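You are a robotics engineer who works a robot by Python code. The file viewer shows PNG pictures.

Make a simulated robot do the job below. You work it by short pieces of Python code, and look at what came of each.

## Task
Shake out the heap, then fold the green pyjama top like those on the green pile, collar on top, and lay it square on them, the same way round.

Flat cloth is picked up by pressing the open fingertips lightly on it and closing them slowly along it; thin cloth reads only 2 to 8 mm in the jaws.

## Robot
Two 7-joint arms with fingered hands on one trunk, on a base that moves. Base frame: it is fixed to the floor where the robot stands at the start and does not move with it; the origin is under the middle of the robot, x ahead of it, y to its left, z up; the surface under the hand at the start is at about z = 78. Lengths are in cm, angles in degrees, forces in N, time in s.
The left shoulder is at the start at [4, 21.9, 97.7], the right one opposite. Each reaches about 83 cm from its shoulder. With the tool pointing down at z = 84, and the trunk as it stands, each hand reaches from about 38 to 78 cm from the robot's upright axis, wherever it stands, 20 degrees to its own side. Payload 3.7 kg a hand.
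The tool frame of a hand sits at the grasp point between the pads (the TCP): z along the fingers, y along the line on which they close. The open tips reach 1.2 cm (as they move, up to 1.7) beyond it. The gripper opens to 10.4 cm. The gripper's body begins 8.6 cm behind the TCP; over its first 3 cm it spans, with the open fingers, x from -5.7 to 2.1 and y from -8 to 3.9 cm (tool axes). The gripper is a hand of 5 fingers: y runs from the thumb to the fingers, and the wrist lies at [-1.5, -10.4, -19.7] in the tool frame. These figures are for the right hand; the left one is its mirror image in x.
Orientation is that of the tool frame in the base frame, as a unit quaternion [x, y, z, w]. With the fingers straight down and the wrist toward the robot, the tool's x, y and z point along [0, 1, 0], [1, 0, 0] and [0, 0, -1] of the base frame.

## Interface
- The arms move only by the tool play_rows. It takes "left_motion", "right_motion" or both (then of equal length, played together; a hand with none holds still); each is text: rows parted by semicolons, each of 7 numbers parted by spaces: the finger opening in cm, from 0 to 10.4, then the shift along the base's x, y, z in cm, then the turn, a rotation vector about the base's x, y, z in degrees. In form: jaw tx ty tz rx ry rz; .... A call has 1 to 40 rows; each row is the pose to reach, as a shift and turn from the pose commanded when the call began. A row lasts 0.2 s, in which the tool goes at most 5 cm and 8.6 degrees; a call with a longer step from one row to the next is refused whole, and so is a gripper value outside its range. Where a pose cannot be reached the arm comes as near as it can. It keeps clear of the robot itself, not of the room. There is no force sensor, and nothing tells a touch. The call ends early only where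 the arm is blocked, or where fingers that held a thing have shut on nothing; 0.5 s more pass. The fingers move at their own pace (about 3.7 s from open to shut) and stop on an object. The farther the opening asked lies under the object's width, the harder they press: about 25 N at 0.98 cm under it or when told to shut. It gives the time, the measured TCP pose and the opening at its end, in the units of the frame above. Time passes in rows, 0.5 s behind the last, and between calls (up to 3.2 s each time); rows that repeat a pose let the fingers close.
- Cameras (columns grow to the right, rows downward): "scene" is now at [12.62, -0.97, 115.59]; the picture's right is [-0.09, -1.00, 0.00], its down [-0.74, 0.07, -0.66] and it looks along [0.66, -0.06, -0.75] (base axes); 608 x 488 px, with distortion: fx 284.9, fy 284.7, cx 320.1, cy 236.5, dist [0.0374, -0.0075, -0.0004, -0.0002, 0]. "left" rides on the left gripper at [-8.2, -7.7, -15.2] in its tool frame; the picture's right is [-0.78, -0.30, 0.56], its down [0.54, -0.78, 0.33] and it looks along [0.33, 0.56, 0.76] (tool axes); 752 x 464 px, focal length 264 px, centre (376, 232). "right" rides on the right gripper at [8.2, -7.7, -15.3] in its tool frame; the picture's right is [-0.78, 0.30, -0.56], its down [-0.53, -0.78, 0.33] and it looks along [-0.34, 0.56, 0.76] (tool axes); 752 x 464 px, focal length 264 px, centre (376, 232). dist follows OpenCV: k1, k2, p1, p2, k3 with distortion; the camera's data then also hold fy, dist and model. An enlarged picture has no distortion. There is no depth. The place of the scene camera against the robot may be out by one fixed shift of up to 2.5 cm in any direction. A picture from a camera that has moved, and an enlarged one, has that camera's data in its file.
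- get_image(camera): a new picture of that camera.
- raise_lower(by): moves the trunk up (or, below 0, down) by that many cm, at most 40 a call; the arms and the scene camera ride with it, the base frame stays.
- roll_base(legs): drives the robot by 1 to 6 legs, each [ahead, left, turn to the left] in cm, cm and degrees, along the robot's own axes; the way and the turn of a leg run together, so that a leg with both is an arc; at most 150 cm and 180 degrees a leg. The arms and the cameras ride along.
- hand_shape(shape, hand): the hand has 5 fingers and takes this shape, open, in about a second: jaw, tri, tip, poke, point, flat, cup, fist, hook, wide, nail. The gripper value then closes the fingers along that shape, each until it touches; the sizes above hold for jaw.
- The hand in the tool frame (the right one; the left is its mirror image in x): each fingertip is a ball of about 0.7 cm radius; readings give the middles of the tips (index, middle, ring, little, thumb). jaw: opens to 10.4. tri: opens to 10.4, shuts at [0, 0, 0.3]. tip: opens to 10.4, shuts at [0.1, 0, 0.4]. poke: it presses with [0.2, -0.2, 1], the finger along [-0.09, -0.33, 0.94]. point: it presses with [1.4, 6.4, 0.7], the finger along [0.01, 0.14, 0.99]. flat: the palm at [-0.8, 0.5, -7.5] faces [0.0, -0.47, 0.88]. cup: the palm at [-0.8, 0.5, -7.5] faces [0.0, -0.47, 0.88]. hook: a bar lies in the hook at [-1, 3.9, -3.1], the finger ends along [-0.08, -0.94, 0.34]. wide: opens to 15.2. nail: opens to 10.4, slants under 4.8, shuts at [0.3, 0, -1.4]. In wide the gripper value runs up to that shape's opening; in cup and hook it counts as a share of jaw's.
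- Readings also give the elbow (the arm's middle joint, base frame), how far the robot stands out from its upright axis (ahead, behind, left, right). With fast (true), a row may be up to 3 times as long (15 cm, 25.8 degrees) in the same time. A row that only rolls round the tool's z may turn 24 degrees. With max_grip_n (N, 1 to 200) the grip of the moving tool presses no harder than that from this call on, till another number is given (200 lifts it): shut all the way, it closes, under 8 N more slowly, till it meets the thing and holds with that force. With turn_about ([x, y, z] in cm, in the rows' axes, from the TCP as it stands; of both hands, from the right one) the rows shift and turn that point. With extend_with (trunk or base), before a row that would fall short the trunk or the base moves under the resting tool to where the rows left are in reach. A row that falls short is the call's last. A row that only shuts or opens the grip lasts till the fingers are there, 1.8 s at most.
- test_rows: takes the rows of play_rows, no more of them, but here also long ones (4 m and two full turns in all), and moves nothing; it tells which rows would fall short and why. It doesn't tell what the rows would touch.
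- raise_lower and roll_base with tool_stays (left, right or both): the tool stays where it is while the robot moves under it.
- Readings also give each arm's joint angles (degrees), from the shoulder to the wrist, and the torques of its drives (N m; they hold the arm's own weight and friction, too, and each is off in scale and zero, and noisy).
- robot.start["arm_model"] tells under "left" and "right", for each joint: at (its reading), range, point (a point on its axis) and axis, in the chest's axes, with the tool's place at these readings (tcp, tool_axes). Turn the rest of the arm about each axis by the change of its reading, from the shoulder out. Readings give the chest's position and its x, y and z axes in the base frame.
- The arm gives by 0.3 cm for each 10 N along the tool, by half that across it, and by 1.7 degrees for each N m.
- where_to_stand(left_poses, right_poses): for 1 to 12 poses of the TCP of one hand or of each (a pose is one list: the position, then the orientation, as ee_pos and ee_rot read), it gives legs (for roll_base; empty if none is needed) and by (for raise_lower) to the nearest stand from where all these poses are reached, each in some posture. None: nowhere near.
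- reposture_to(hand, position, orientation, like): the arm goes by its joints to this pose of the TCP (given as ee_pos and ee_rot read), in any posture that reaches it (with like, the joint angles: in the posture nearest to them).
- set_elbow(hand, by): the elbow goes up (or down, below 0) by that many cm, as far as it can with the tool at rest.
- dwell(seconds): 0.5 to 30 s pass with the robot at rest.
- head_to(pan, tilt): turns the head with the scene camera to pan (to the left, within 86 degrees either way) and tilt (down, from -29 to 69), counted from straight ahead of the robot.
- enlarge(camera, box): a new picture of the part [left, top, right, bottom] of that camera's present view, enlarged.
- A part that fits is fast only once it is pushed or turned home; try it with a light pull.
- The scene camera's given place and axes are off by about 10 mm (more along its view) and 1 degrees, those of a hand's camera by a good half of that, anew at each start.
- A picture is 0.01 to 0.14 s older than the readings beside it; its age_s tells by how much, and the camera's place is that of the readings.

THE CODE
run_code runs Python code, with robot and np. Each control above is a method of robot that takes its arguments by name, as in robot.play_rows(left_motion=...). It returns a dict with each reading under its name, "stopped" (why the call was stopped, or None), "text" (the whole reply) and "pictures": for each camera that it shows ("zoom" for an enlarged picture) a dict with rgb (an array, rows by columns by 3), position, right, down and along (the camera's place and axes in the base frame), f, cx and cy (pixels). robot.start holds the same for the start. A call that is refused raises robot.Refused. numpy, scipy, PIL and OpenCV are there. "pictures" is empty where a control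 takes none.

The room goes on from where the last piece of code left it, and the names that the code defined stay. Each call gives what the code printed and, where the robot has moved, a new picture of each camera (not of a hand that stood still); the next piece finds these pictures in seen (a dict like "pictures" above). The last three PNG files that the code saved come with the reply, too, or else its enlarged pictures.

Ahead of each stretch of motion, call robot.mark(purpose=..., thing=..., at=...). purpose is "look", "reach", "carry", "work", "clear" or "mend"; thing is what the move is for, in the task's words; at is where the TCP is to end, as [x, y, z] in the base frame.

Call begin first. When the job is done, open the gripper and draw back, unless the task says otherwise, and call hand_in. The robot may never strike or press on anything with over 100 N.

Request:
begin()

```text
The code runs in /workdir/runs/start0.
t: 0.0
left_ee_pos: [44.91, 23.84, 101.02]
left_ee_rot: [0.708, 0.706, 0.002, 0.002]
left_finger_gap: 10.37
left_shape: jaw
left_fingertips: [[-0.58, 5.78, 0.36], [1.05, 5.85, 0.36], [2.79, 5.94, 0.02], [4.33, 5.68, -1.94], [0.01, -5.84, 0.18]]
left_joint angles: [114.7, 56.4, -74.0, 110.4, 85.4, -97.4, 52.6]
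left_joint torques: [11.07, -2.77, 6.07, -1.64, -0.57, 0.58, 0.06]
left_elbow: [21.2, 47.3, 106.19]
right_ee_pos: [51.44, -23.73, 106.33]
right_ee_rot: [0.708, 0.706, 0.004, -0.001]
right_finger_gap: 10.37
right_shape: jaw
right_fingertips: [[0.58, 5.86, 0.28], [-1.08, 5.87, 0.46], [-2.79, 5.87, 0.04], [-4.33, 5.66, -1.89], [-0.05, -5.87, 0.2]]
right_joint angles: [119.5, 45.7, -77.8, 88.4, -95.5, 96.3, -137.8]
right_joint torques: [13.08, -2.52, 5.1, -0.99, -0.54, -0.55, 0.08]
right_elbow: [24.29, -43.18, 109.7]
trunk travel left (down, up): [-21.4, 25.7]
robot x, y, heading: [0.01, -0.21, -0.2]
stands out: [59.0, 43.0, 54.0, 50.0]
chest position: [0.12, 0.01, 97.68]
chest axes: [[1.0, 0.0, -0.0012], [0.0, 1.0, -0.0001], [0.0012, 0.0001, 1.0]]
head pan, tilt: [-5.4, 48.3]
at 0 s; pictures: scene, right, left
```

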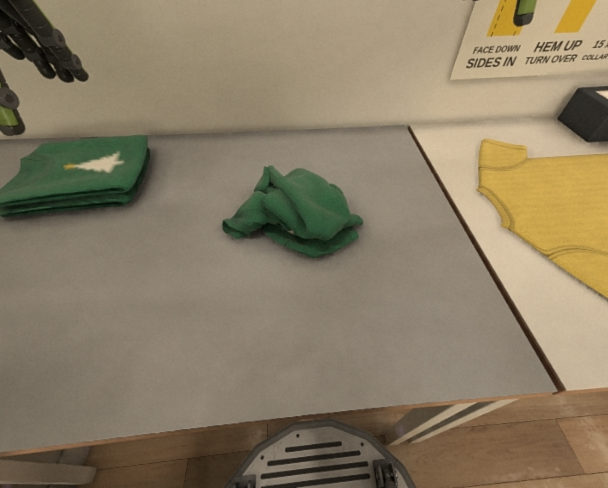

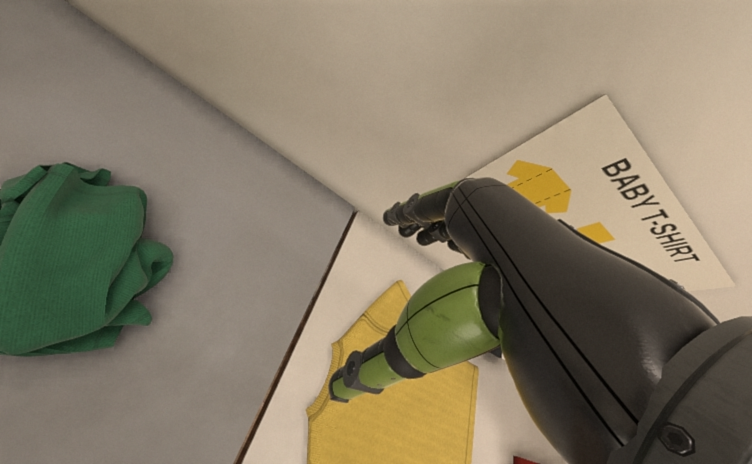

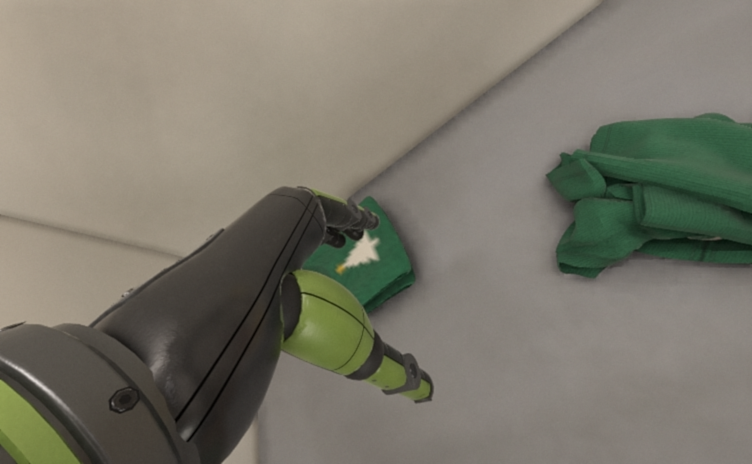

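```python
print(robot.start.keys())
for k,v in robot.start.items():
    if k not in ('pictures','text'): print(k, v)
p=robot.start['pictures']['scene']
print({k:v for k,v in p.items() if k!='rgb'})
r=robot.enlarge(camera='scene', box=[0,100,180,244])
print(r['text'])
r=robot.enlarge(camera='scene', box=[205,140,385,284])
r=robot.enlarge(camera='scene', box=[428,0,608,144])
```

```text
dict_keys(['stopped', 'text', 't', 'left_ee_pos', 'left_ee_rot', 'left_finger_gap', 'left_shape', 'left_fingertips', 'left_joint angles', 'left_joint torques', 'left_elbow', 'right_ee_pos', 'right_ee_rot', 'right_finger_gap', 'right_shape', 'right_fingertips', 'right_joint angles', 'right_joint torques', 'right_elbow', 'trunk travel left (down, up)', 'robot x, y, heading', 'stands out', 'chest position', 'chest axes', 'head pan, tilt', 'pictures', 'arm_model'])
stopped None
t 0.0
left_ee_pos [44.91, 23.84, 101.02]
left_ee_rot [0.708, 0.706, 0.002, 0.002]
left_finger_gap 10.37
left_shape jaw
left_fingertips [[-0.58, 5.78, 0.36], [1.05, 5.85, 0.36], [2.79, 5.94, 0.02], [4.33, 5.68, -1.94], [0.01, -5.84, 0.18]]
left_joint angles [114.7, 56.4, -74.0, 110.4, 85.4, -97.4, 52.6]
left_joint torques [11.07, -2.77, 6.07, -1.64, -0.57, 0.58, 0.06]
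left_elbow [21.2, 47.3, 106.19]
right_ee_pos [51.44, -23.73, 106.33]
right_ee_rot [0.708, 0.706, 0.004, -0.001]
right_finger_gap 10.37
right_shape jaw
right_fingertips [[0.58, 5.86, 0.28], [-1.08, 5.87, 0.46], [-2.79, 5.87, 0.04], [-4.33, 5.66, -1.89], [-0.05, -5.87, 0.2]]
right_joint angles [119.5, 45.7, -77.8, 88.4, -95.5, 96.3, -137.8]
right_joint torques [13.08, -2.52, 5.1, -0.99, -0.54, -0.55, 0.08]
right_elbow [24.29, -43.18, 109.7]
trunk travel left (down, up) [-21.4, 25.7]
robot x, y, heading [0.01, -0.21, -0.2]
stands out [59.0, 43.0, 54.0, 50.0]
chest position [0.12, 0.01, 97.68]
chest axes [[1.0, 0.0, -0.0012], [0.0, 1.0, -0.0001], [0.0012, 0.0001, 1.0]]
head pan, tilt [-5.4, 48.3]
arm_model {'left': {'at': [114.74, 56.37, -73.98, 110.36, 85.36, -97.4, 52.6], 'range': [[-66.0, 170.0], [-23.0, 147.0], [-147.0, 147.0], [2.0, 144.0], [-164.0, 164.0], [-115.0, 115.0], [-172.0, 172.0]], 'point': [[3.88, 15.05, 0.07], [3.88, 21.9, 0.07], [8.67, 29.82, 2.28], [21.05, 47.25, 8.61], [26.14, 41.04, 13.85], [34.06, 25.34, 23.18], [37.41, 25.33, 18.82]], 'axis': [[0.0, -1.0, -0.0001], [-0.4196, -0.0001, 0.9077], [-0.5027, -0.8326, -0.2325], [0.6118, -0.1527, -0.7761], [-0.3976, 0.7888, -0.4687], [-0.632, -0.6057, -0.4834], [-0.6084, 0.0015, 0.7936]], 'slides': [False, False, False, False, False, False, False], 'tcp': [44.66, 23.81, 3.54], 'tool_axes': [[0.0026, 1.0, 0.0001], [1.0, -0.0026, 0.0083], [0.0083, 0.0, -1.0]]}, 'right': {'at': [119.52, 45.69, -77.81, 88.39, -95.54, 96.32, -137.76], 'range': [[-66.0, 170.0], [-23.0, 147.0], [-147.0, 147.0], [2.0, 144.0], [-164.0, 164.0], [-115.0, 115.0], [-172.0, 172.0]], 'point': [[3.88, -15.08, 0.06], [3.88, -21.93, 0.06], [9.66, -28.74, 3.34], [24.16, -43.26, 12.06], [30.22, -38.52, 17.76], [40.59, -25.33, 28.48], [43.93, -25.32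, 24.11]], 'axis': [[0.0, -1.0, -0.0001], [0.4938, 0.0001, -0.8696], [0.6075, -0.7156, 0.3448], [-0.614, -0.1476, 0.7754], [0.5208, 0.6624, 0.5385], [-0.5311, 0.7453, -0.4032], [0.607, 0.0026, -0.7947]], 'slides': [False, False, False, False, False, False, False], 'tcp': [51.17, -23.75, 8.84], 'tool_axes': [[0.0043, 1.0, 0.0066], [1.0, -0.0043, 0.0065], [0.0065, 0.0065, -1.0]]}}
{'position': array([ 12.62,  -0.97, 115.59]), 'right': array([-9.380e-02, -9.956e-01,  3.000e-04]), 'down': array([-0.7442,  0.0699, -0.6643]), 'along': array([ 0.6613, -0.0625, -0.7475]), 'f': 284.9, 'cx': 320.1, 'cy': 236.5, 'fy': 284.7, 'dist': array([ 0.0374, -0.0075, -0.0004, -0.0002,  0.    ]), 'model': 'radial', 'age_s': 0.036}
3.43 times; it has an f, cx and cy of its own
at 0 s; pictures: 002_zoom.png, 003_zoom.png, 004_zoom.png
```

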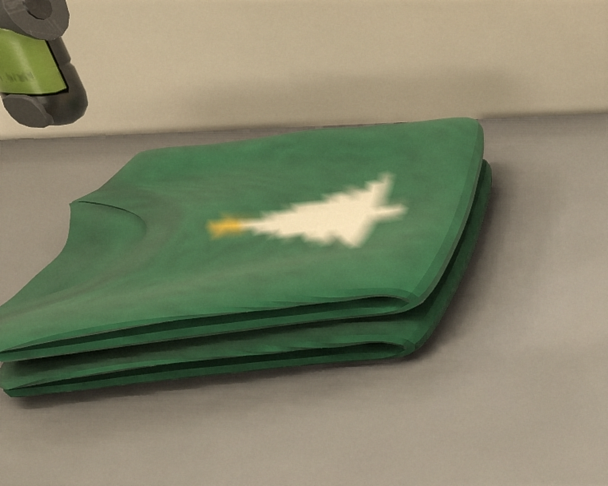

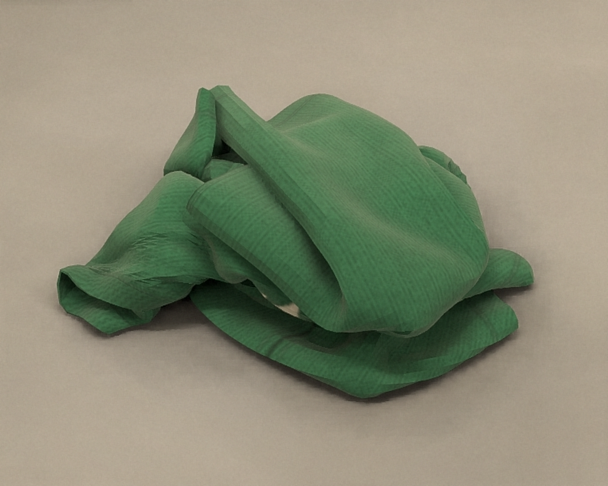

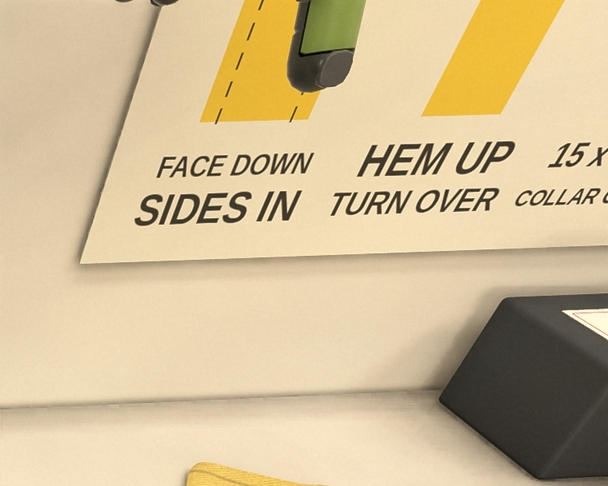

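```python
import cv2, json
from PIL import Image
from scipy.spatial.transform import Rotation as Rot
def ray(p,u,v):
    if 'dist' in p and p.get('dist') is not None and np.any(np.array(p['dist'])!=0):
        K=np.array([[p['f'],0,p['cx']],[0,p.get('fy',p['f']),p['cy']],[0,0,1.]])
        xy=cv2.undistortPoints(np.array([[[u,v]]],float),K,np.array(p['dist'],float))[0,0]
    else:
        xy=np.array([(u-p['cx'])/p['f'],(v-p['cy'])/p.get('fy',p['f'])])
    d=np.array(p['along'])+xy[0]*np.array(p['right'])+xy[1]*np.array(p['down'])
    return np.array(p['position'],float),d/np.linalg.norm(d)
def onz(p,u,v,z=78.):
    o,d=ray(p,u,v); return o+d*(z-o[2])/d[2]
def proj(p,X):
    X=np.array(X,float); d=X-np.array(p['position'])
    x=d@np.array(p['right']);y=d@np.array(p['down']);z=d@np.array(p['along'])
    x=x/z;y=y/z
    if 'dist' in p and p.get('dist') is not None:
        k1,k2,p1,p2,k3=p['dist']; r2=x*x+y*y; s=1+k1*r2+k2*r2*r2+k3*r2**3
        x,y=x*s+2*p1*x*y+p2*(r2+2*x*x), y*s+p1*(r2+2*y*y)+2*p2*x*y
    return np.stack([p['f']*x+p['cx'],p.get('fy',p['f'])*y+p['cy']],-1)
def tri(obs):
    A=np.zeros((3,3));b=np.zeros(3);R=[]
    for p,u,v in obs:
        o,d=ray(p,u,v);M=np.eye(3)-np.outer(d,d);A+=M;b+=M@o;R.append((o,M))
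    X=np.linalg.solve(A,b)
    return X,[round(float(np.linalg.norm(M@(X-o))),2) for o,M in R]
def ortho(p,z=78.,xr=(15,85),yr=(-45,65),s=8,grid=True):
    xs=np.arange(xr[1],xr[0],-1/s); ys=np.arange(yr[1],yr[0],-1/s)
    X,Y=np.meshgrid(xs,ys,indexing='ij')
    P=np.stack([X,Y,np.full_like(X,z)],-1)
    uv=proj(p,P).astype(np.float32)
    front=((P-np.array(p['position']))@np.array(p['along']))>1
    im=cv2.remap(np.ascontiguousarray(p['rgb']),uv[...,0],uv[...,1],cv2.INTER_CUBIC)
    im[~front]=0
    if grid:
        for x in range(int(np.ceil(xr[0]/10)*10),int(xr[1])+1,10):
            r=int((xr[1]-x)*s); im[max(r,0):r+1,::3]=(255,255,0); cv2.putText(im,str(x),(2,r-2),0,0.45,(255,255,255),1)
        for y in range(int(np.ceil(yr[0]/10)*10),int(yr[1])+1,10):
            c=int((yr[1]-y)*s); im[::3,max(c,0):c+1]=(255,255,0); cv2.putText(im,str(y),(c+2,12),0,0.45,(255,255,255),1)
    return im
def save(im,name): Image.fromarray(np.ascontiguousarray(im)).save(name)
S0=robot.start['pictures']
robot.mark(purpose='look',thing='green pile',at=[44.9,23.8,101])
r=robot.head_to(pan=30,tilt=45)
print(r['text'])
S1=r['pictures'].get('scene') or robot.get_image(camera='scene')['pictures']['scene']
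save(ortho(S0['scene']),'o0.png'); save(ortho(S1,yr=(-20,90)),'o1.png')
```

```text
t: 1.4
left_ee_pos: [44.93, 23.87, 101.0]
left_ee_rot: [0.708, 0.706, 0.002, 0.002]
left_finger_gap: 10.37
left_shape: jaw
left_fingertips: [[-0.58, 5.78, 0.36], [1.05, 5.85, 0.36], [2.79, 5.94, 0.02], [4.33, 5.68, -1.94], [0.01, -5.84, 0.18]]
left_joint angles: [114.7, 56.4, -74.0, 110.3, 85.4, -97.4, 52.5]
left_joint torques: [11.28, -2.58, 6.06, -1.62, -0.61, 0.56, 0.07]
left_elbow: [21.2, 47.3, 106.19]
right_ee_pos: [51.47, -23.7, 106.32]
right_ee_rot: [0.708, 0.706, 0.003, -0.001]
right_finger_gap: 10.37
right_shape: jaw
right_fingertips: [[0.58, 5.86, 0.28], [-1.08, 5.87, 0.46], [-2.79, 5.87, 0.04], [-4.33, 5.66, -1.89], [-0.05, -5.87, 0.2]]
right_joint angles: [119.5, 45.6, -77.8, 88.3, -95.5, 96.3, -137.8]
right_joint torques: [13.23, -2.26, 5.29, -0.91, -0.55, -0.56, 0.05]
right_elbow: [24.29, -43.18, 109.7]
trunk travel left (down, up): [-21.4, 25.7]
robot x, y, heading: [0.01, -0.21, -0.2]
stands out: [59.0, 43.0, 54.0, 50.0]
chest position: [0.12, 0.02, 97.68]
chest axes: [[1.0, 0.0, -0.0012], [0.0, 1.0, -0.0002], [0.0012, 0.0002, 1.0]]
head pan, tilt: [30.0, 45.1]
at 1 s; pictures: scene, o0.png, o1.png
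```

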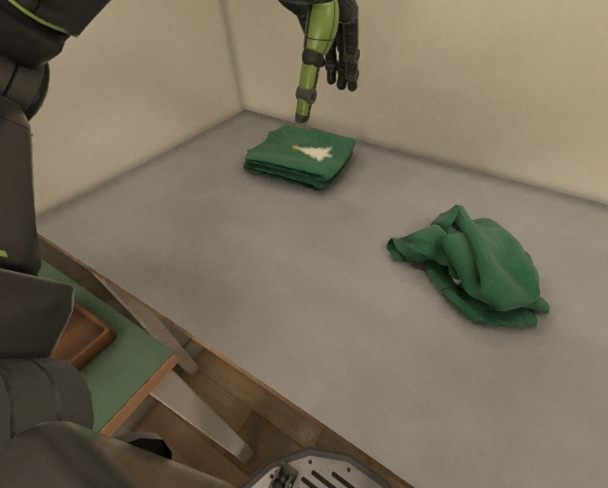

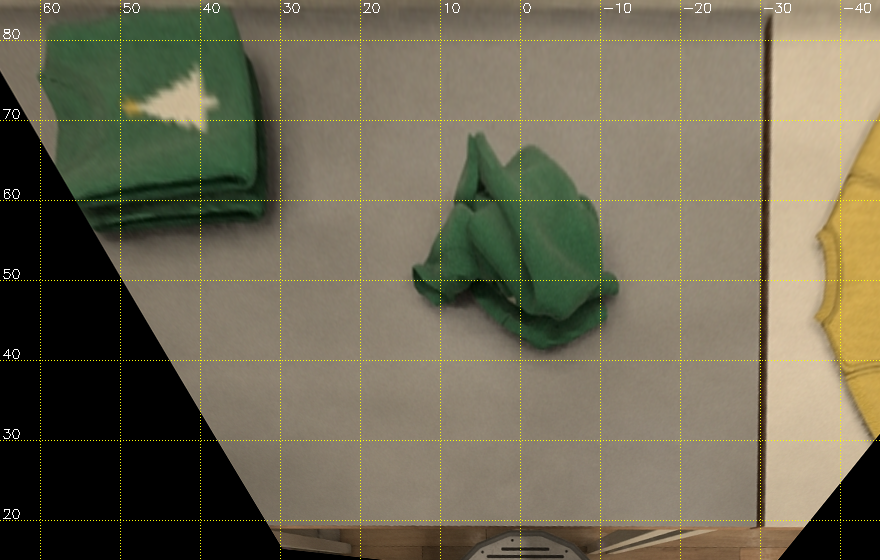

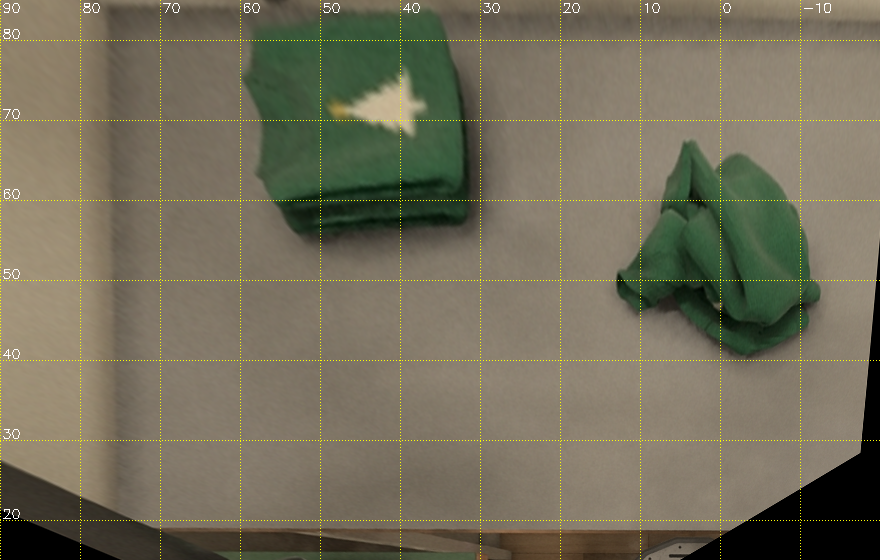

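```python
Z1=robot.enlarge(camera='scene', box=[240,110,360,206])['pictures']['zoom']
Z2=robot.enlarge(camera='scene', box=[380,190,560,334])['pictures']['zoom']
Z3=robot.enlarge(camera='left', box=[532,90,752,310])['pictures']['zoom']
```

```text
at 1 s; pictures: 008_zoom.png, 009_zoom.png, 010_zoom.png
```

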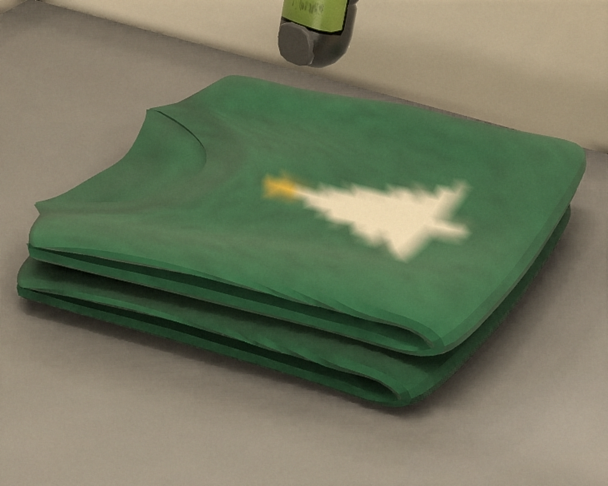

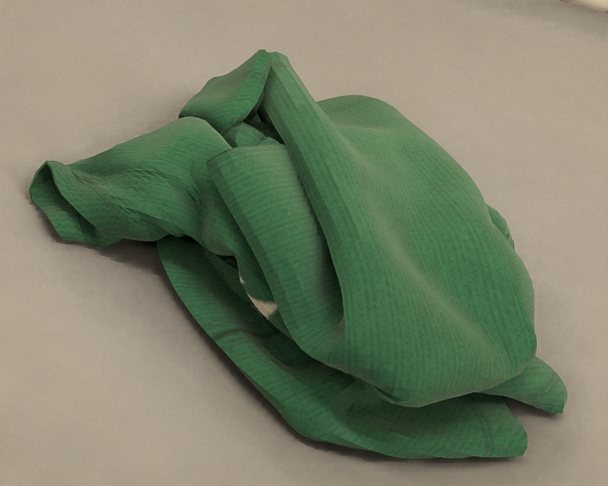

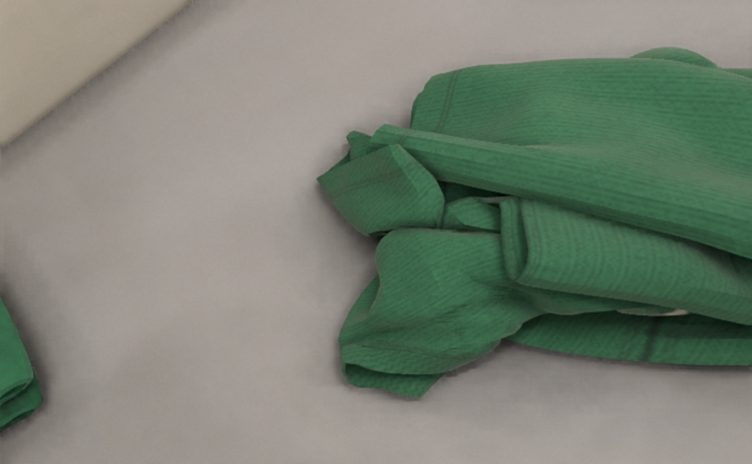

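```python
Z4=robot.enlarge(camera='right', box=[0,140,240,380])['pictures']['zoom']
Z5=robot.enlarge(camera='left', box=[290,185,440,325])['pictures']['zoom']
Z6=robot.enlarge(camera='right', box=[460,80,752,310])['pictures']['zoom']
```

```text
at 1 s; pictures: 011_zoom.png, 012_zoom.png, 013_zoom.png
```

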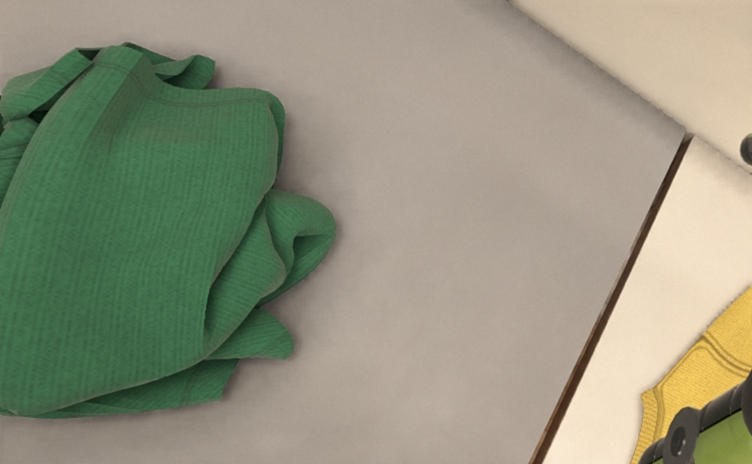

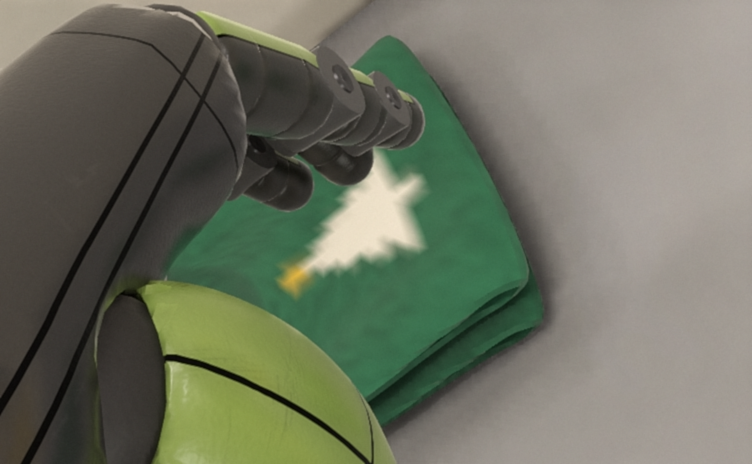

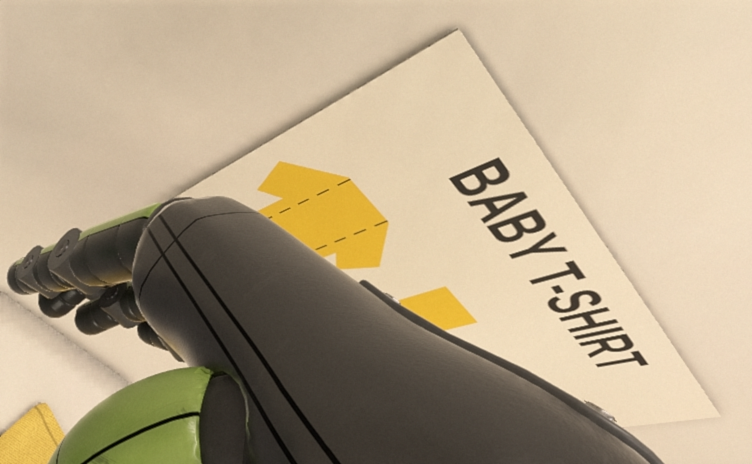

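```python
for n,a,b in [('star',(281,187),(293,278)),('trunk',(466,232),(420,183)),('nr top',(440,352),(527,280)),('nr bot',(405,404),(544,318)),('fr',(583,148),(390,38))]:
    print(n,tri([(Z1,*a),(Z5,*b)]))
for z in (82,83):
  for n,a in [('nl',(30,245)),('colN',(37,205)),('colF',(148,110)),('fl',(228,76)),('fr',(583,148)),('nr',(440,348))]:
    print(z,n,onz(Z1,*a,z).round(1))
print(onz(Z1,20,295,78.5),onz(Z1,405,404,78.5))
# table corner
print(tri([(S0['scene'],409,126),(S0['right'],356,211)]))
for n,a,b in [('peak',(272,54),(385,127)),('cuff',(48,162),(340,345)),('fold',(222,152),(515,203)),('print',(265,308),(668,313))]:
    print(n,tri([(Z2,*a),(Z3,*b)]))
print(tri([(Z2,272,54),(Z4,118,45)]), tri([(Z2,563,412),(Z4,292,356)]),tri([(Z2,525,455),(Z4,222,400)]))
save(ortho(S1,z=82.5,xr=(50,85),yr=(25,60),s=20),'o1.png')
```

```text
star (array([56.5864719 , 36.70970793, 87.29806074]), [0.55, 0.55])
trunk (array([56.80821547, 28.63009127, 87.608943  ]), [0.22, 0.22])
nr top (array([51.16420413, 26.55122774, 86.08703444]), [0.28, 0.28])
nr bot (array([50.27483762, 27.37792241, 83.9973502 ]), [0.4, 0.4])
fr (array([63.69420718, 27.00607908, 88.52454265]), [0.16, 0.16])
82 nl [54.6 50.2 82. ]
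82 colN [57.7 52.3 82. ]
82 colF [68.4 53.9 82. ]
82 fl [73.8 52.6 82. ]
82 fr [75.9 32.3 82. ]
82 nr [56.7 29.9 82. ]
83 nl [53.4 48.9 83. ]
83 colN [56.3 51.  83. ]
83 colF [66.7 52.5 83. ]
83 fl [72.  51.2 83. ]
83 fr [74.  31.5 83. ]
83 nr [55.4 29.2 83. ]
[55.1675922  52.10399145 78.5       ] [56.77079246 31.58910627 78.5       ]
(array([ 73.45634675, -27.19988281,  83.03322576]), [0.08, 0.08])
peak (array([52.19516071,  4.44131697, 88.08709359]), [0.22, 0.22])
cuff (array([45.35911521, 11.53735722, 83.53521711]), [0.09, 0.09])
fold (array([45.91381788,  4.21662558, 87.5887004 ]), [0.62, 0.62])
print (array([40.89143303,  1.3798073 , 84.09449312]), [0.42, 0.42])
(array([54.87599362,  4.06128568, 86.26036354]), [0.16, 0.16]) (array([ 44.99050791, -11.15195581,  80.73028455]), [0.0, 0.0]) (array([41.90726243, -9.79156611, 80.91946852]), [0.02, 0.02])
at 1 s; pictures: o1.png
```

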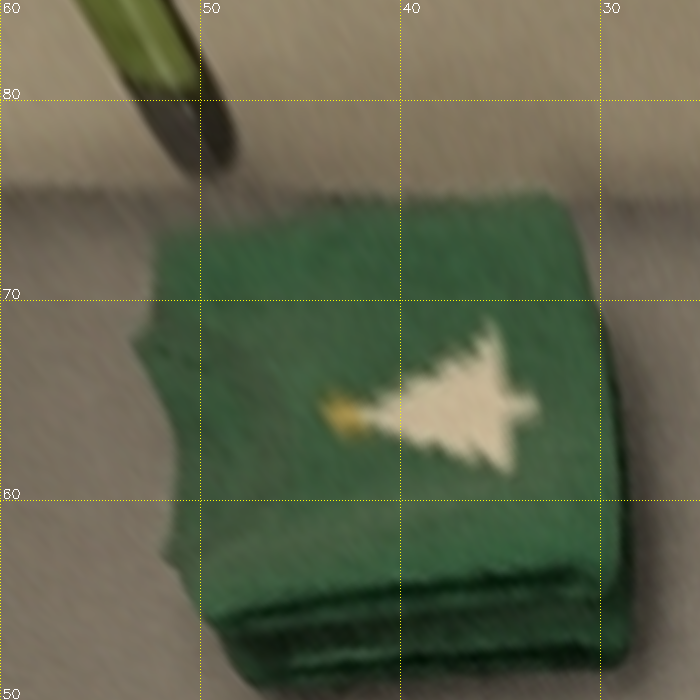

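```python
def tips(r,h):
    R=Rot.from_quat(r[h+'_ee_rot']); return np.array(r[h+'_ee_pos'])+R.apply(np.array(r[h+'_fingertips']))
st=robot.start
print(tips(st,'left'),tips(st,'right'))
def overlay(p,pts,box,s=6,name='ov.png',ret=False):
    im=p['rgb'][box[1]:box[3],box[0]:box[2]]
    im=cv2.resize(im,None,fx=s,fy=s,interpolation=cv2.INTER_CUBIC)
    for X in pts:
        u,v=proj(p,X); cv2.circle(im,(int((u-box[0]+.5)*s),int((v-box[1]+.5)*s)),4,(255,0,0),-1)
    if ret: return im
    save(im,name)
print(proj(S0['scene'],tips(st,'left')),proj(S0['scene'],tips(st,'right')),proj(S1,tips(st,'left')))
overlay(S0['scene'],tips(st,'left'),(0,20,130,150),name='a.png')
overlay(S0['scene'],tips(st,'right'),(460,0,590,100),name='b.png')
overlay(S1,tips(st,'left'),(260,20,390,150),name='c.png')
```

```text
[[ 50.6902804   23.24364883 100.69270235]
 [ 50.76488999  24.87344429 100.69311143]
 [ 50.85788674  26.61318545 101.0336291 ]
 [ 50.59115934  28.15393047 102.99213906]
 [ 39.0711635   23.86651886 100.80696227]] [[ 57.3027467  -23.16470304 106.0789213 ]
 [ 57.30884124 -24.82341145 105.88722027]
 [ 57.3022433  -26.53632956 106.2951026 ]
 [ 57.07970411 -28.08932507 108.21324787]
 [ 45.57078628 -23.76189222 106.10480403]]
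[[ 87.19219925  95.66190514]
 [ 72.65358713  95.67166717]
 [ 55.01740307  92.59905945]
 [ 26.01969532  75.25991218]
 [ 23.34800822 147.81459542]] [[457.48160094  17.90019377]
 [469.28199336  19.21474631]
 [483.44030136  14.71534455]
 [503.31497834  -4.97333128]
 [509.18177385  45.32216568]] [[349.17054212 101.62865371]
 [339.27712008  99.33680308]
 [329.13088549  94.44847664]
 [319.08700118  78.35352656]
 [301.75313989 131.92555883]]
at 1 s; pictures: a.png, b.png, c.png
```

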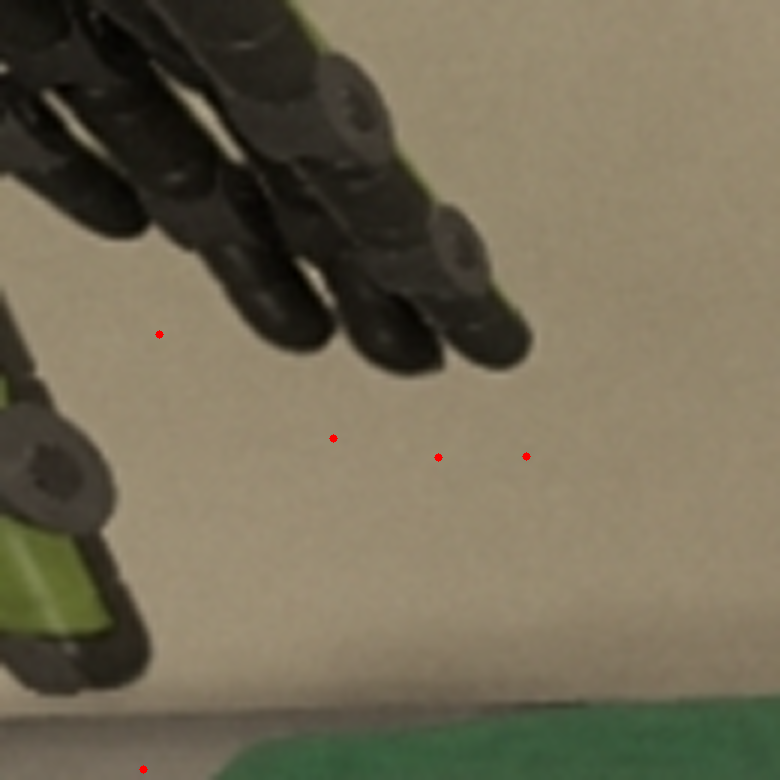

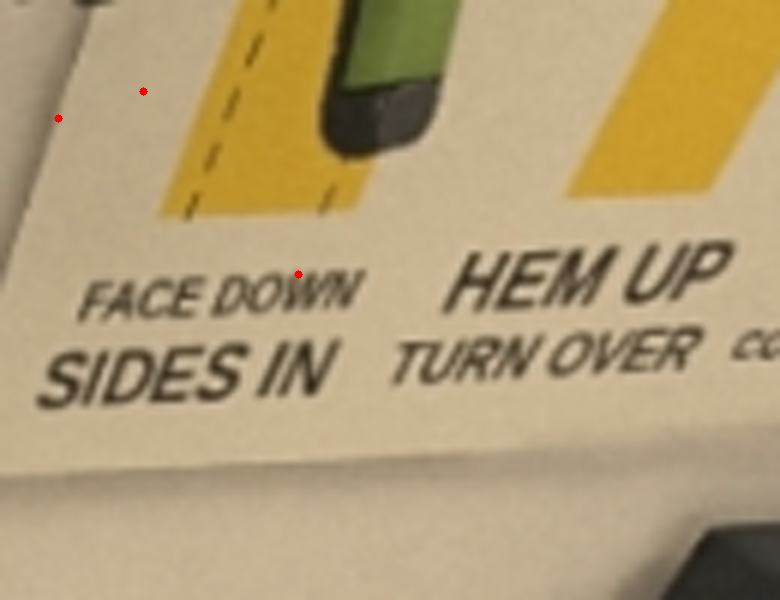

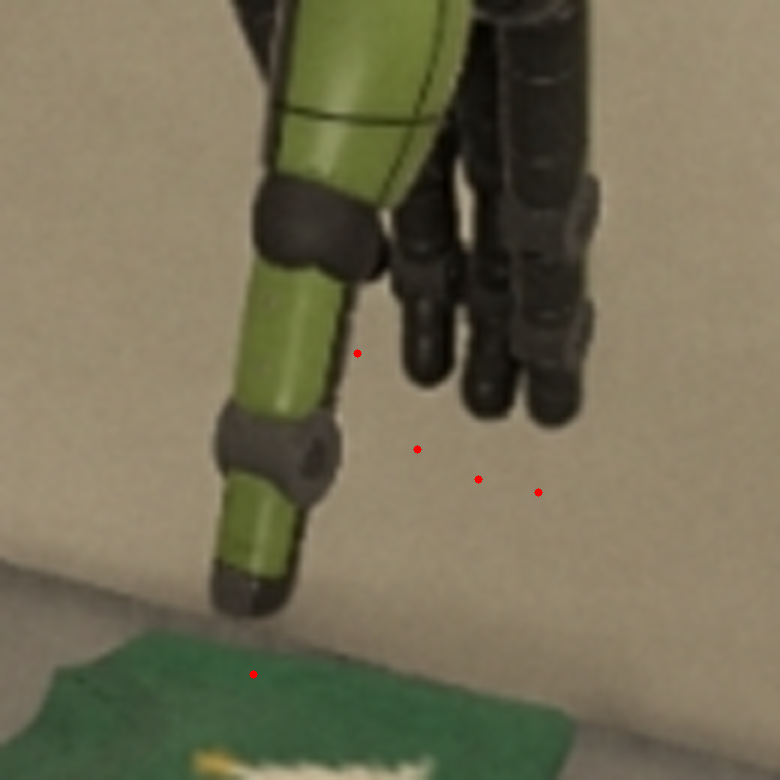

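```python
from scipy.optimize import least_squares
CAL={'scene':np.zeros(9),'left':np.zeros(9),'right':np.zeros(9)}
def corr(p,cam,c=None):
    c=CAL[cam] if c is None else c
    B=np.stack([p['right'],p['down'],p['along']],1)
    B2=B@Rot.from_rotvec(np.radians(c[3:6])).as_matrix()
    q=dict(p); q['position']=np.array(p['position'])+B@c[:3]+c[6:9]; q['right'],q['down'],q['along']=B2.T
    return q
TL=tips(st,'left');TR=tips(st,'right')
known=[] # (pic,cam,u,v,X)
def ub(box,s,x,y): return (box[0]+x/s-.5, box[1]+y/s-.5)
for i,(x,y) in enumerate([(495,335),(400,332),(292,310),(112,200),(85,645)]): known.append((S0['scene'],'scene',*ub((0,20),6,x,y),TL[i]))
known.append((S0['scene'],'scene',*ub((460,0),6,378,108),TR[4]))
for i,(x,y) in zip([0,1,2,4],[(553,398),(489,391),(428,358),(252,580)]): known.append((S1,'scene',*ub((260,20),6,x,y),TL[i]))
shared=[[(Z1,'scene',281,187),(Z5,'left',293,278),(S0['scene'],'scene',67,167)],
[(Z1,'scene',466,232),(Z5,'left',420,183),(S0['scene'],'scene',119.5,162.5)],
[(Z1,'scene',440,352),(Z5,'left',527,280)],
[(Z1,'scene',405,404),(Z5,'left',544,318)],
[(Z2,'scene',272,54),(Z3,'left',385,127),(Z4,'right',105,47)],
[(Z2,'scene',48,162),(Z3,'left',340,345)],
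[(Z2,'scene',563,412),(Z4,'right',292,356)],
[(Z2,'scene',525,455),(Z4,'right',222,400)],
[(S0['scene'],'scene',409,126),(Z4,'right',688,136)]]
zpri={8:(78,0.7)}
def fit():
    X0=[tri([(corr(p,c),u,v) for p,c,u,v in ob])[0] for ob in shared]
    def res(x):
        C={'scene':x[:9],'left':np.r_[x[9:15],0,0,0],'right':np.r_[x[15:21],0,0,0]}
        out=[x[:3]/np.array([.6,.6,1.]),x[3:6]/.7,x[6:9]/1.4,x[9:12]/.45,x[12:15]/.45,x[15:18]/.45,x[18:21]/.45]
        for p,c,u,v,X in known:
            d=np.linalg.norm(X-p['position']); out.append((proj(corr(p,c,C[c]),X)-[u,v])/p['f']*d/0.4)
        for i,ob in enumerate(shared):
            X=x[21+3*i:24+3*i]
            for p,c,u,v in ob:
                d=np.linalg.norm(X-p['position']); out.append((proj(corr(p,c,C[c]),X)-[u,v])/p['f']*d/0.2)
            if i in zpri: out.append([(X[2]-zpri[i][0])/zpri[i][1]])
        return np.concatenate(out)
    s=least_squares(res,np.r_[np.zeros(21),np.ravel(X0)],loss='soft_l1')
    x=s.x; CAL['scene']=x[:9].copy();CAL['left']=np.r_[x[9:15],0,0,0];CAL['right']=np.r_[x[15:21],0,0,0]
    print({k:v.round(2) for k,v in CAL.items()}); print(x[21:].reshape(-1,3).round(1)); print(s.fun.round(1))
np.set_printoptions(suppress=True,precision=2,linewidth=150)
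fit()
save(ortho(corr(S0['scene'],'scene')),'o0.png'); save(ortho(corr(S1,'scene'),yr=(-20,90)),'o1.png')
a=ortho(corr(S0['left'],'left'));b=ortho(corr(S0['right'],'right'))
save(np.vstack([a,b]),'o2.png')
```

```text
{'scene': array([ 0.08,  0.32,  0.01, -0.49,  0.11, -0.09, -0.01,  0.49, -1.42]), 'left': array([-0.49,  0.15,  0.61, -0.16, -0.29, -0.08,  0.  ,  0.  ,  0.  ]), 'right': array([-0.25,  0.39,  0.17, -0.08,  0.09, -0.22,  0.  ,  0.  ,  0.  ])}
[[ 59.9  40.1  82.8]
 [ 60.1  31.2  83.2]
 [ 53.5  28.5  81.9]
 [ 52.4  29.3  79.8]
 [ 54.2   4.4  84.9]
 [ 46.6  11.9  80. ]
 [ 44.7 -11.2  78.8]
 [ 41.5  -9.8  79.1]
 [ 76.  -28.3  79.1]]
[ 0.1  0.5  0.  -0.7  0.2 -0.1 -0.   0.4 -1.  -1.1  0.3  1.4 -0.4 -0.6 -0.2 -0.6  0.9  0.4 -0.2  0.2 -0.5 -0.3  0.2 -0.   0.4 -0.2  0.5 -0.5  0.1
 -0.1 -0.5 -0.4  1.4  0.3  0.1  0.5 -0.4  0.3 -0.2  0.7 -0.4 -0.2 -0.1  0.   0.1  0.2 -0.1 -1.4 -0.5  0.3  0.1  0.6 -0.1 -0.4 -0.1  0.2 -0.3  0.2
  0.  -0.1  0.1 -0.1 -0.6 -0.4 -0.2 -0.1  1.1  0.5 -0.  -0.2  0.3  0.2  0.2 -0.1 -0.3  0.2  0.2 -0.1 -0.3 -0.1  0.4  0.3 -0.1  1.6]
at 1 s; pictures: o0.png, o1.png, o2.png
```

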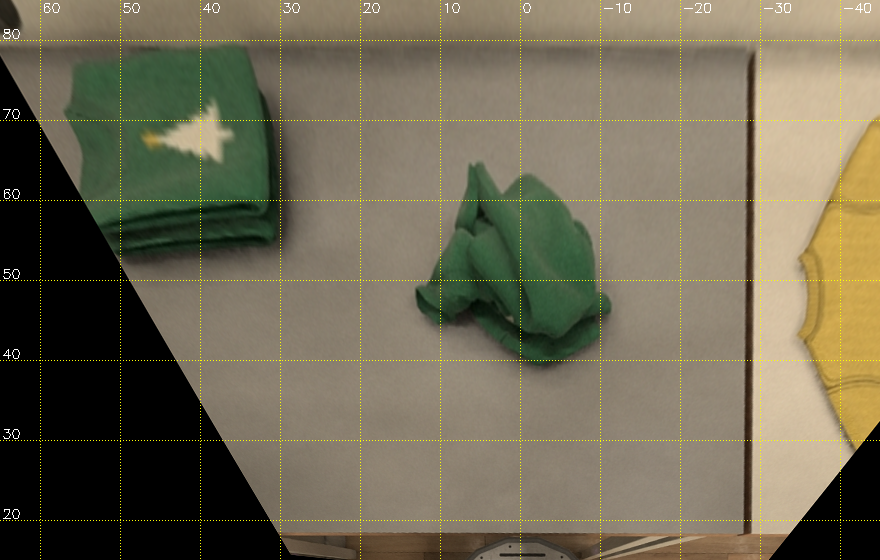

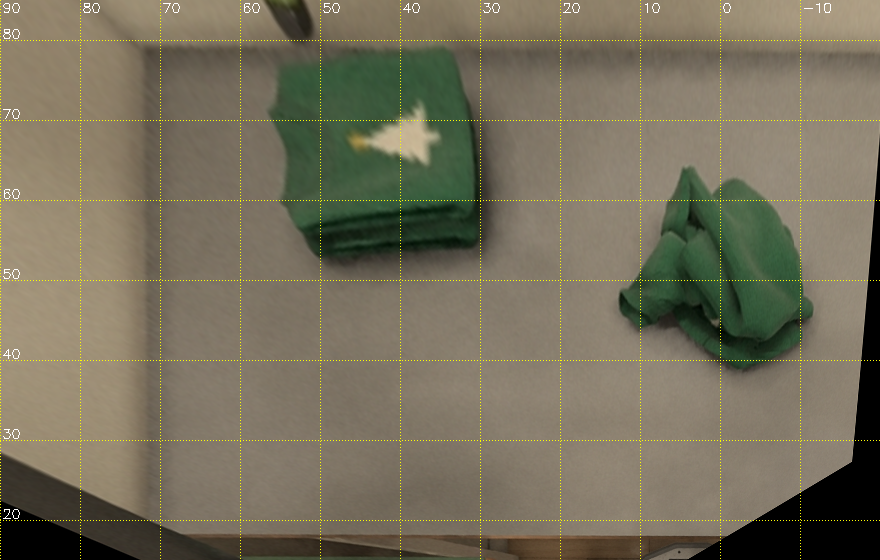

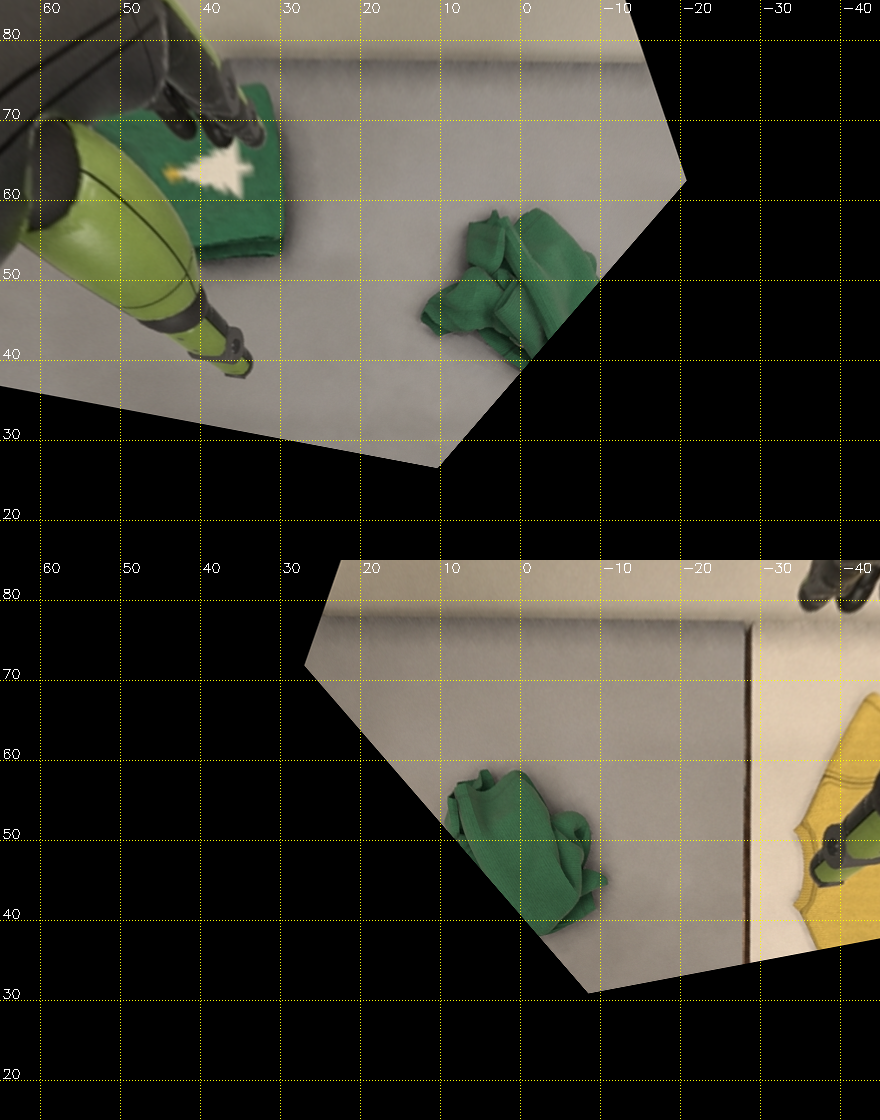

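```python
def enh(im,g=1.0):
    x=im.astype(np.float32)
    b=cv2.GaussianBlur(x,(0,0),6); x=x+(x-b)*g
    return np.clip(x*1.45,0,255).astype(np.uint8)
def zoom(cam,box,name=None,g=1.0):
    p=robot.enlarge(camera=cam,box=list(box))['pictures']['zoom']
    if name: save(enh(p['rgb'],g),name)
    return corr2(p,cam)
def corr2(p,cam): return corr(p,cam)
A=zoom('left',(535,125,752,285),'a.png')
B=zoom('right',(0,150,190,370),'b.png')
parts=[zoom('scene',b)['rgb'] for b in [(380,195,480,275),(460,195,560,275),(380,260,480,340),(460,260,560,340)]]
print([p.shape for p in parts])
save(enh(np.vstack([np.hstack(parts[:2]),np.hstack(parts[2:])])),'c.png')
```

```text
[(486, 608, 3), (486, 608, 3), (486, 608, 3), (486, 608, 3)]
at 1 s; pictures: a.png, b.png, c.png
```

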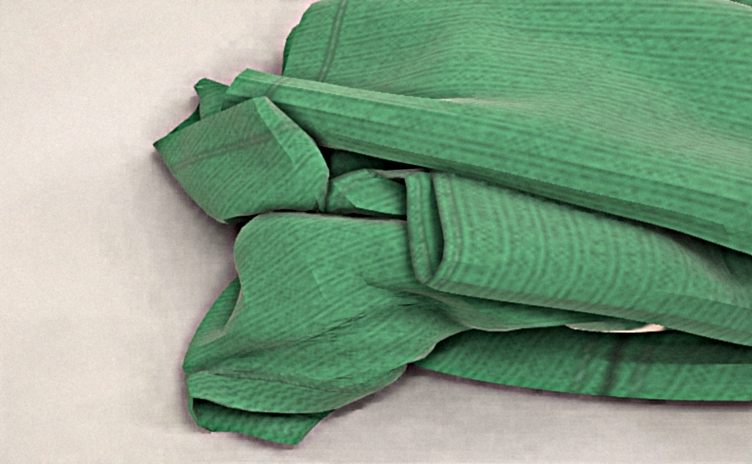

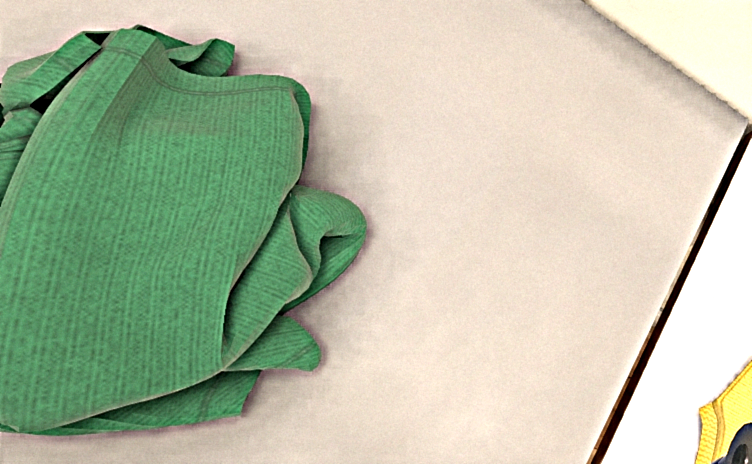

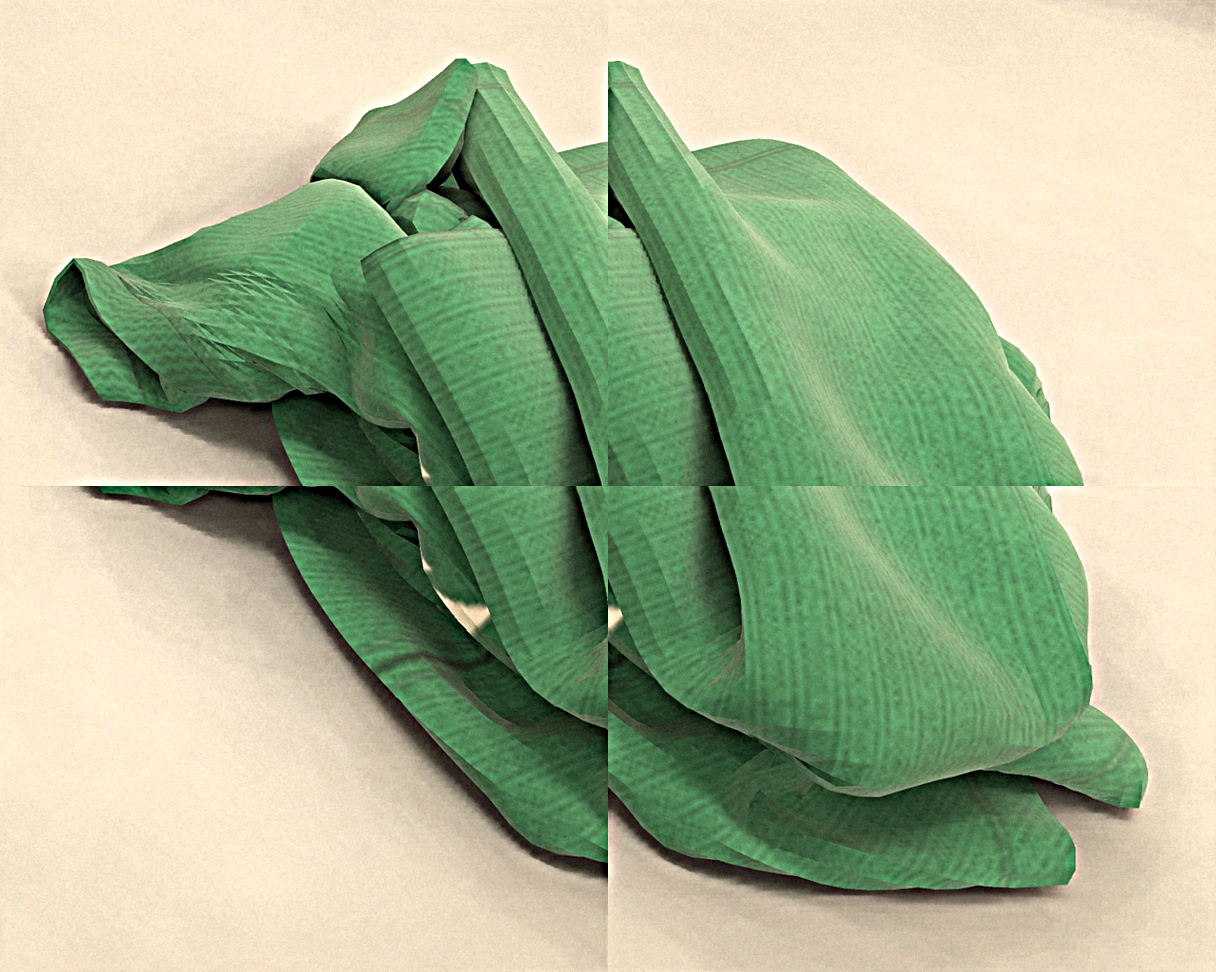

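```python
c1=corr(S1,'scene');c0=corr(S0['scene'],'scene')
print('leg feet',onz(c1,245,458,0),onz(c1,190,370,0), onz(c0,92,476,0))
for z in (40,45,50,60,70): print(z,'stool corner',onz(c1,176,355,z),onz(c1,40,238,z),onz(c1,100,435,z))
for z in (15,25,30): print(z,'base front',onz(c0,318,421,z),onz(c0,412,485,z),onz(c0,228,485,z))
AM=st['arm_model']
def fk(h,q):
    m=AM[h]; R=np.eye(3); t=np.zeros(3); P=[];Ax=[]
    for i in range(7):
        p=R@np.array(m['point'][i])+t; a=R@np.array(m['axis'][i]); a/=np.linalg.norm(a)
        Ri=Rot.from_rotvec(a*np.radians(q[i]-m['at'][i])).as_matrix()
        P.append(p);Ax.append(a); R=Ri@R; t=Ri@(t-p)+p
    return R@np.array(m['tcp'])+t, R@np.array(m['tool_axes']).T, np.array(P),np.array(Ax)
def ik(h,pos,Rm,q0,chest=(0.1,0,97.7),head=0):
    Rc=Rot.from_euler('z',head,degrees=True).as_matrix()
    p=Rc.T@(np.array(pos)-chest); Rt=Rc.T@Rm
    rg=np.array(AM[h]['range'])
    def f(q):
        x,R,_,_=fk(h,q); return np.r_[x-p,Rot.from_matrix(R@Rt.T).as_rotvec()*30,(q-q0)*0.003]
    s=least_squares(f,np.clip(q0,rg[:,0]+2.1,rg[:,1]-2.1),bounds=(rg[:,0]+2,rg[:,1]-2))
    return s.x,np.linalg.norm(s.fun[:6])
R0=np.array([[0,1,0],[1,0,0],[0,0,-1.]]).T
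def ori(yaw=0,pitch=0,roll=0):
    # pitch>0: fingers point forward; roll>0: fingers point to the left; yaw about z
    return (Rot.from_euler('z',yaw,degrees=True)*Rot.from_euler('x',roll,degrees=True)*Rot.from_euler('y',-pitch,degrees=True)).as_matrix()@R0
qL=np.array(st['left_joint angles']);qR=np.array(st['right_joint angles'])
for dz in (0,12,20):
  for pos,o in [((41,-1,79),(0,20,0)),((41,-1,79),(-30,10,0)),((30,15,79),(-30,0,0)),((24,15,79),(-45,0,0)),((68,15,79),(0,0,0)),((50,10,130),(0,70,0)),((50,10,135),(-20,60,0))]:
    q,e=ik('left',pos,ori(*o),qL,(0.1,0,97.7+dz)); print(dz,pos,o,q.round(0),round(e,2),(fk('left',q)[2][3]+[0,0,97.7+dz]).round(0))
```

```text
leg feet [12.05 33.21  0.  ] [22.03 68.93  0.  ] [22.72 66.77  0.  ]
40 stool corner [19.18 52.88 40.  ] [ 24.48 127.36  40.  ] [-0.22 53.12 40.  ]
45 stool corner [18.67 49.72 45.  ] [ 23.61 119.21  45.  ] [ 0.57 49.95 45.  ]
50 stool corner [18.15 46.57 50.  ] [ 22.74 111.06  50.  ] [ 1.35 46.78 50.  ]
60 stool corner [17.12 40.25 60.  ] [20.99 94.75 60.  ] [ 2.92 40.43 60.  ]
70 stool corner [16.08 33.94 70.  ] [19.25 78.45 70.  ] [ 4.49 34.08 70.  ]
15 base front [27.18 -1.6  15.  ] [ 11.32 -24.55  15.  ] [15.79 22.7  15.  ]
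25 base front [25.68 -1.49 25.  ] [ 11.43 -22.13  25.  ] [15.45 20.35 25.  ]
30 base front [24.93 -1.44 30.  ] [ 11.48 -20.91  30.  ] [15.27 19.17 30.  ]
0 (41, -1, 79) (0, 20, 0) [  87.   14.  -96.  129.   30. -109.  107.] 0.0 [35. 28. 96.]
0 (41, -1, 79) (-30, 10, 0) [ 84.  31. -87. 129.  42. -77.  73.] 0.0 [32. 36. 95.]
0 (30, 15, 79) (-30, 0, 0) [ 69.  62. -62. 142.  70. -79.  47.] 4.87 [20. 49. 93.]
0 (24, 15, 79) (-45, 0, 0) [ 49.  63. -38. 142.  84. -80.  23.] 7.97 [16. 50. 89.]
0 (68, 15, 79) (0, 0, 0) [ 90.  25. -88.  64.  64. -64.  45.] 0.0 [33. 33. 98.]
0 (50, 10, 130) (0, 70, 0) [127.  34. -73. 108.  29. -82.  70.] 0.0 [ 25.  38. 115.]
0 (50, 10, 135) (-20, 60, 0) [129.  36. -64.  90.  60. -63.  46.] 0.0 [ 24.  39. 115.]
12 (41, -1, 79) (0, 20, 0) [  71.   15. -107.  121.    9. -103.  109.] 0.0 [33. 28. 99.]
12 (41, -1, 79) (-30, 10, 0) [ 68.  31. -95. 123.  20. -69.  74.] 0.0 [30. 36. 99.]
12 (30, 15, 79) (-30, 0, 0) [ 61.  65. -92. 142.  31. -60.  58.] 2.58 [ 17.  50. 102.]
12 (24, 15, 79) (-45, 0, 0) [ 52.  73. -88. 142.  41. -45.  34.] 5.34 [ 13.  52. 103.]
12 (68, 15, 79) (0, 0, 0) [ 79.  23. -91.  59.  57. -52.  49.] 0.0 [ 33.  32. 104.]
12 (50, 10, 130) (0, 70, 0) [114.  39. -78. 126.  15. -89.  80.] 0.0 [ 27.  40. 121.]
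12 (50, 10, 135) (-20, 60, 0) [114.  46. -63. 114.  46. -63.  60.] 0.0 [ 25.  43. 120.]
20 (41, -1, 79) (0, 20, 0) [  62.   14. -112.  111.   -1.  -96.  111.] 0.0 [ 31.  28. 102.]
20 (41, -1, 79) (-30, 10, 0) [ 58.  30. -98. 114.   9. -62.  75.] 0.0 [ 28.  36. 102.]
20 (30, 15, 79) (-30, 0, 0) [  55.   62. -103.  137.    9.  -56.   69.] 0.01 [ 17.  49. 108.]
20 (24, 15, 79) (-45, 0, 0) [  52.   68. -107.  142.    5.  -47.   57.] 0.23 [ 14.  51. 109.]
20 (68, 15, 79) (0, 0, 0) [ 72.  18. -93.  49.  54. -43.  49.] 0.0 [ 33.  30. 108.]
20 (50, 10, 130) (0, 70, 0) [105.  40. -84. 134.   2. -94.  86.] 0.0 [ 28.  41. 125.]
20 (50, 10, 135) (-20, 60, 0) [103.  51. -64. 126.  34. -63.  68.] 0.0 [ 25.  45. 124.]
at 1 s; pictures: none, as the robot has not moved
```

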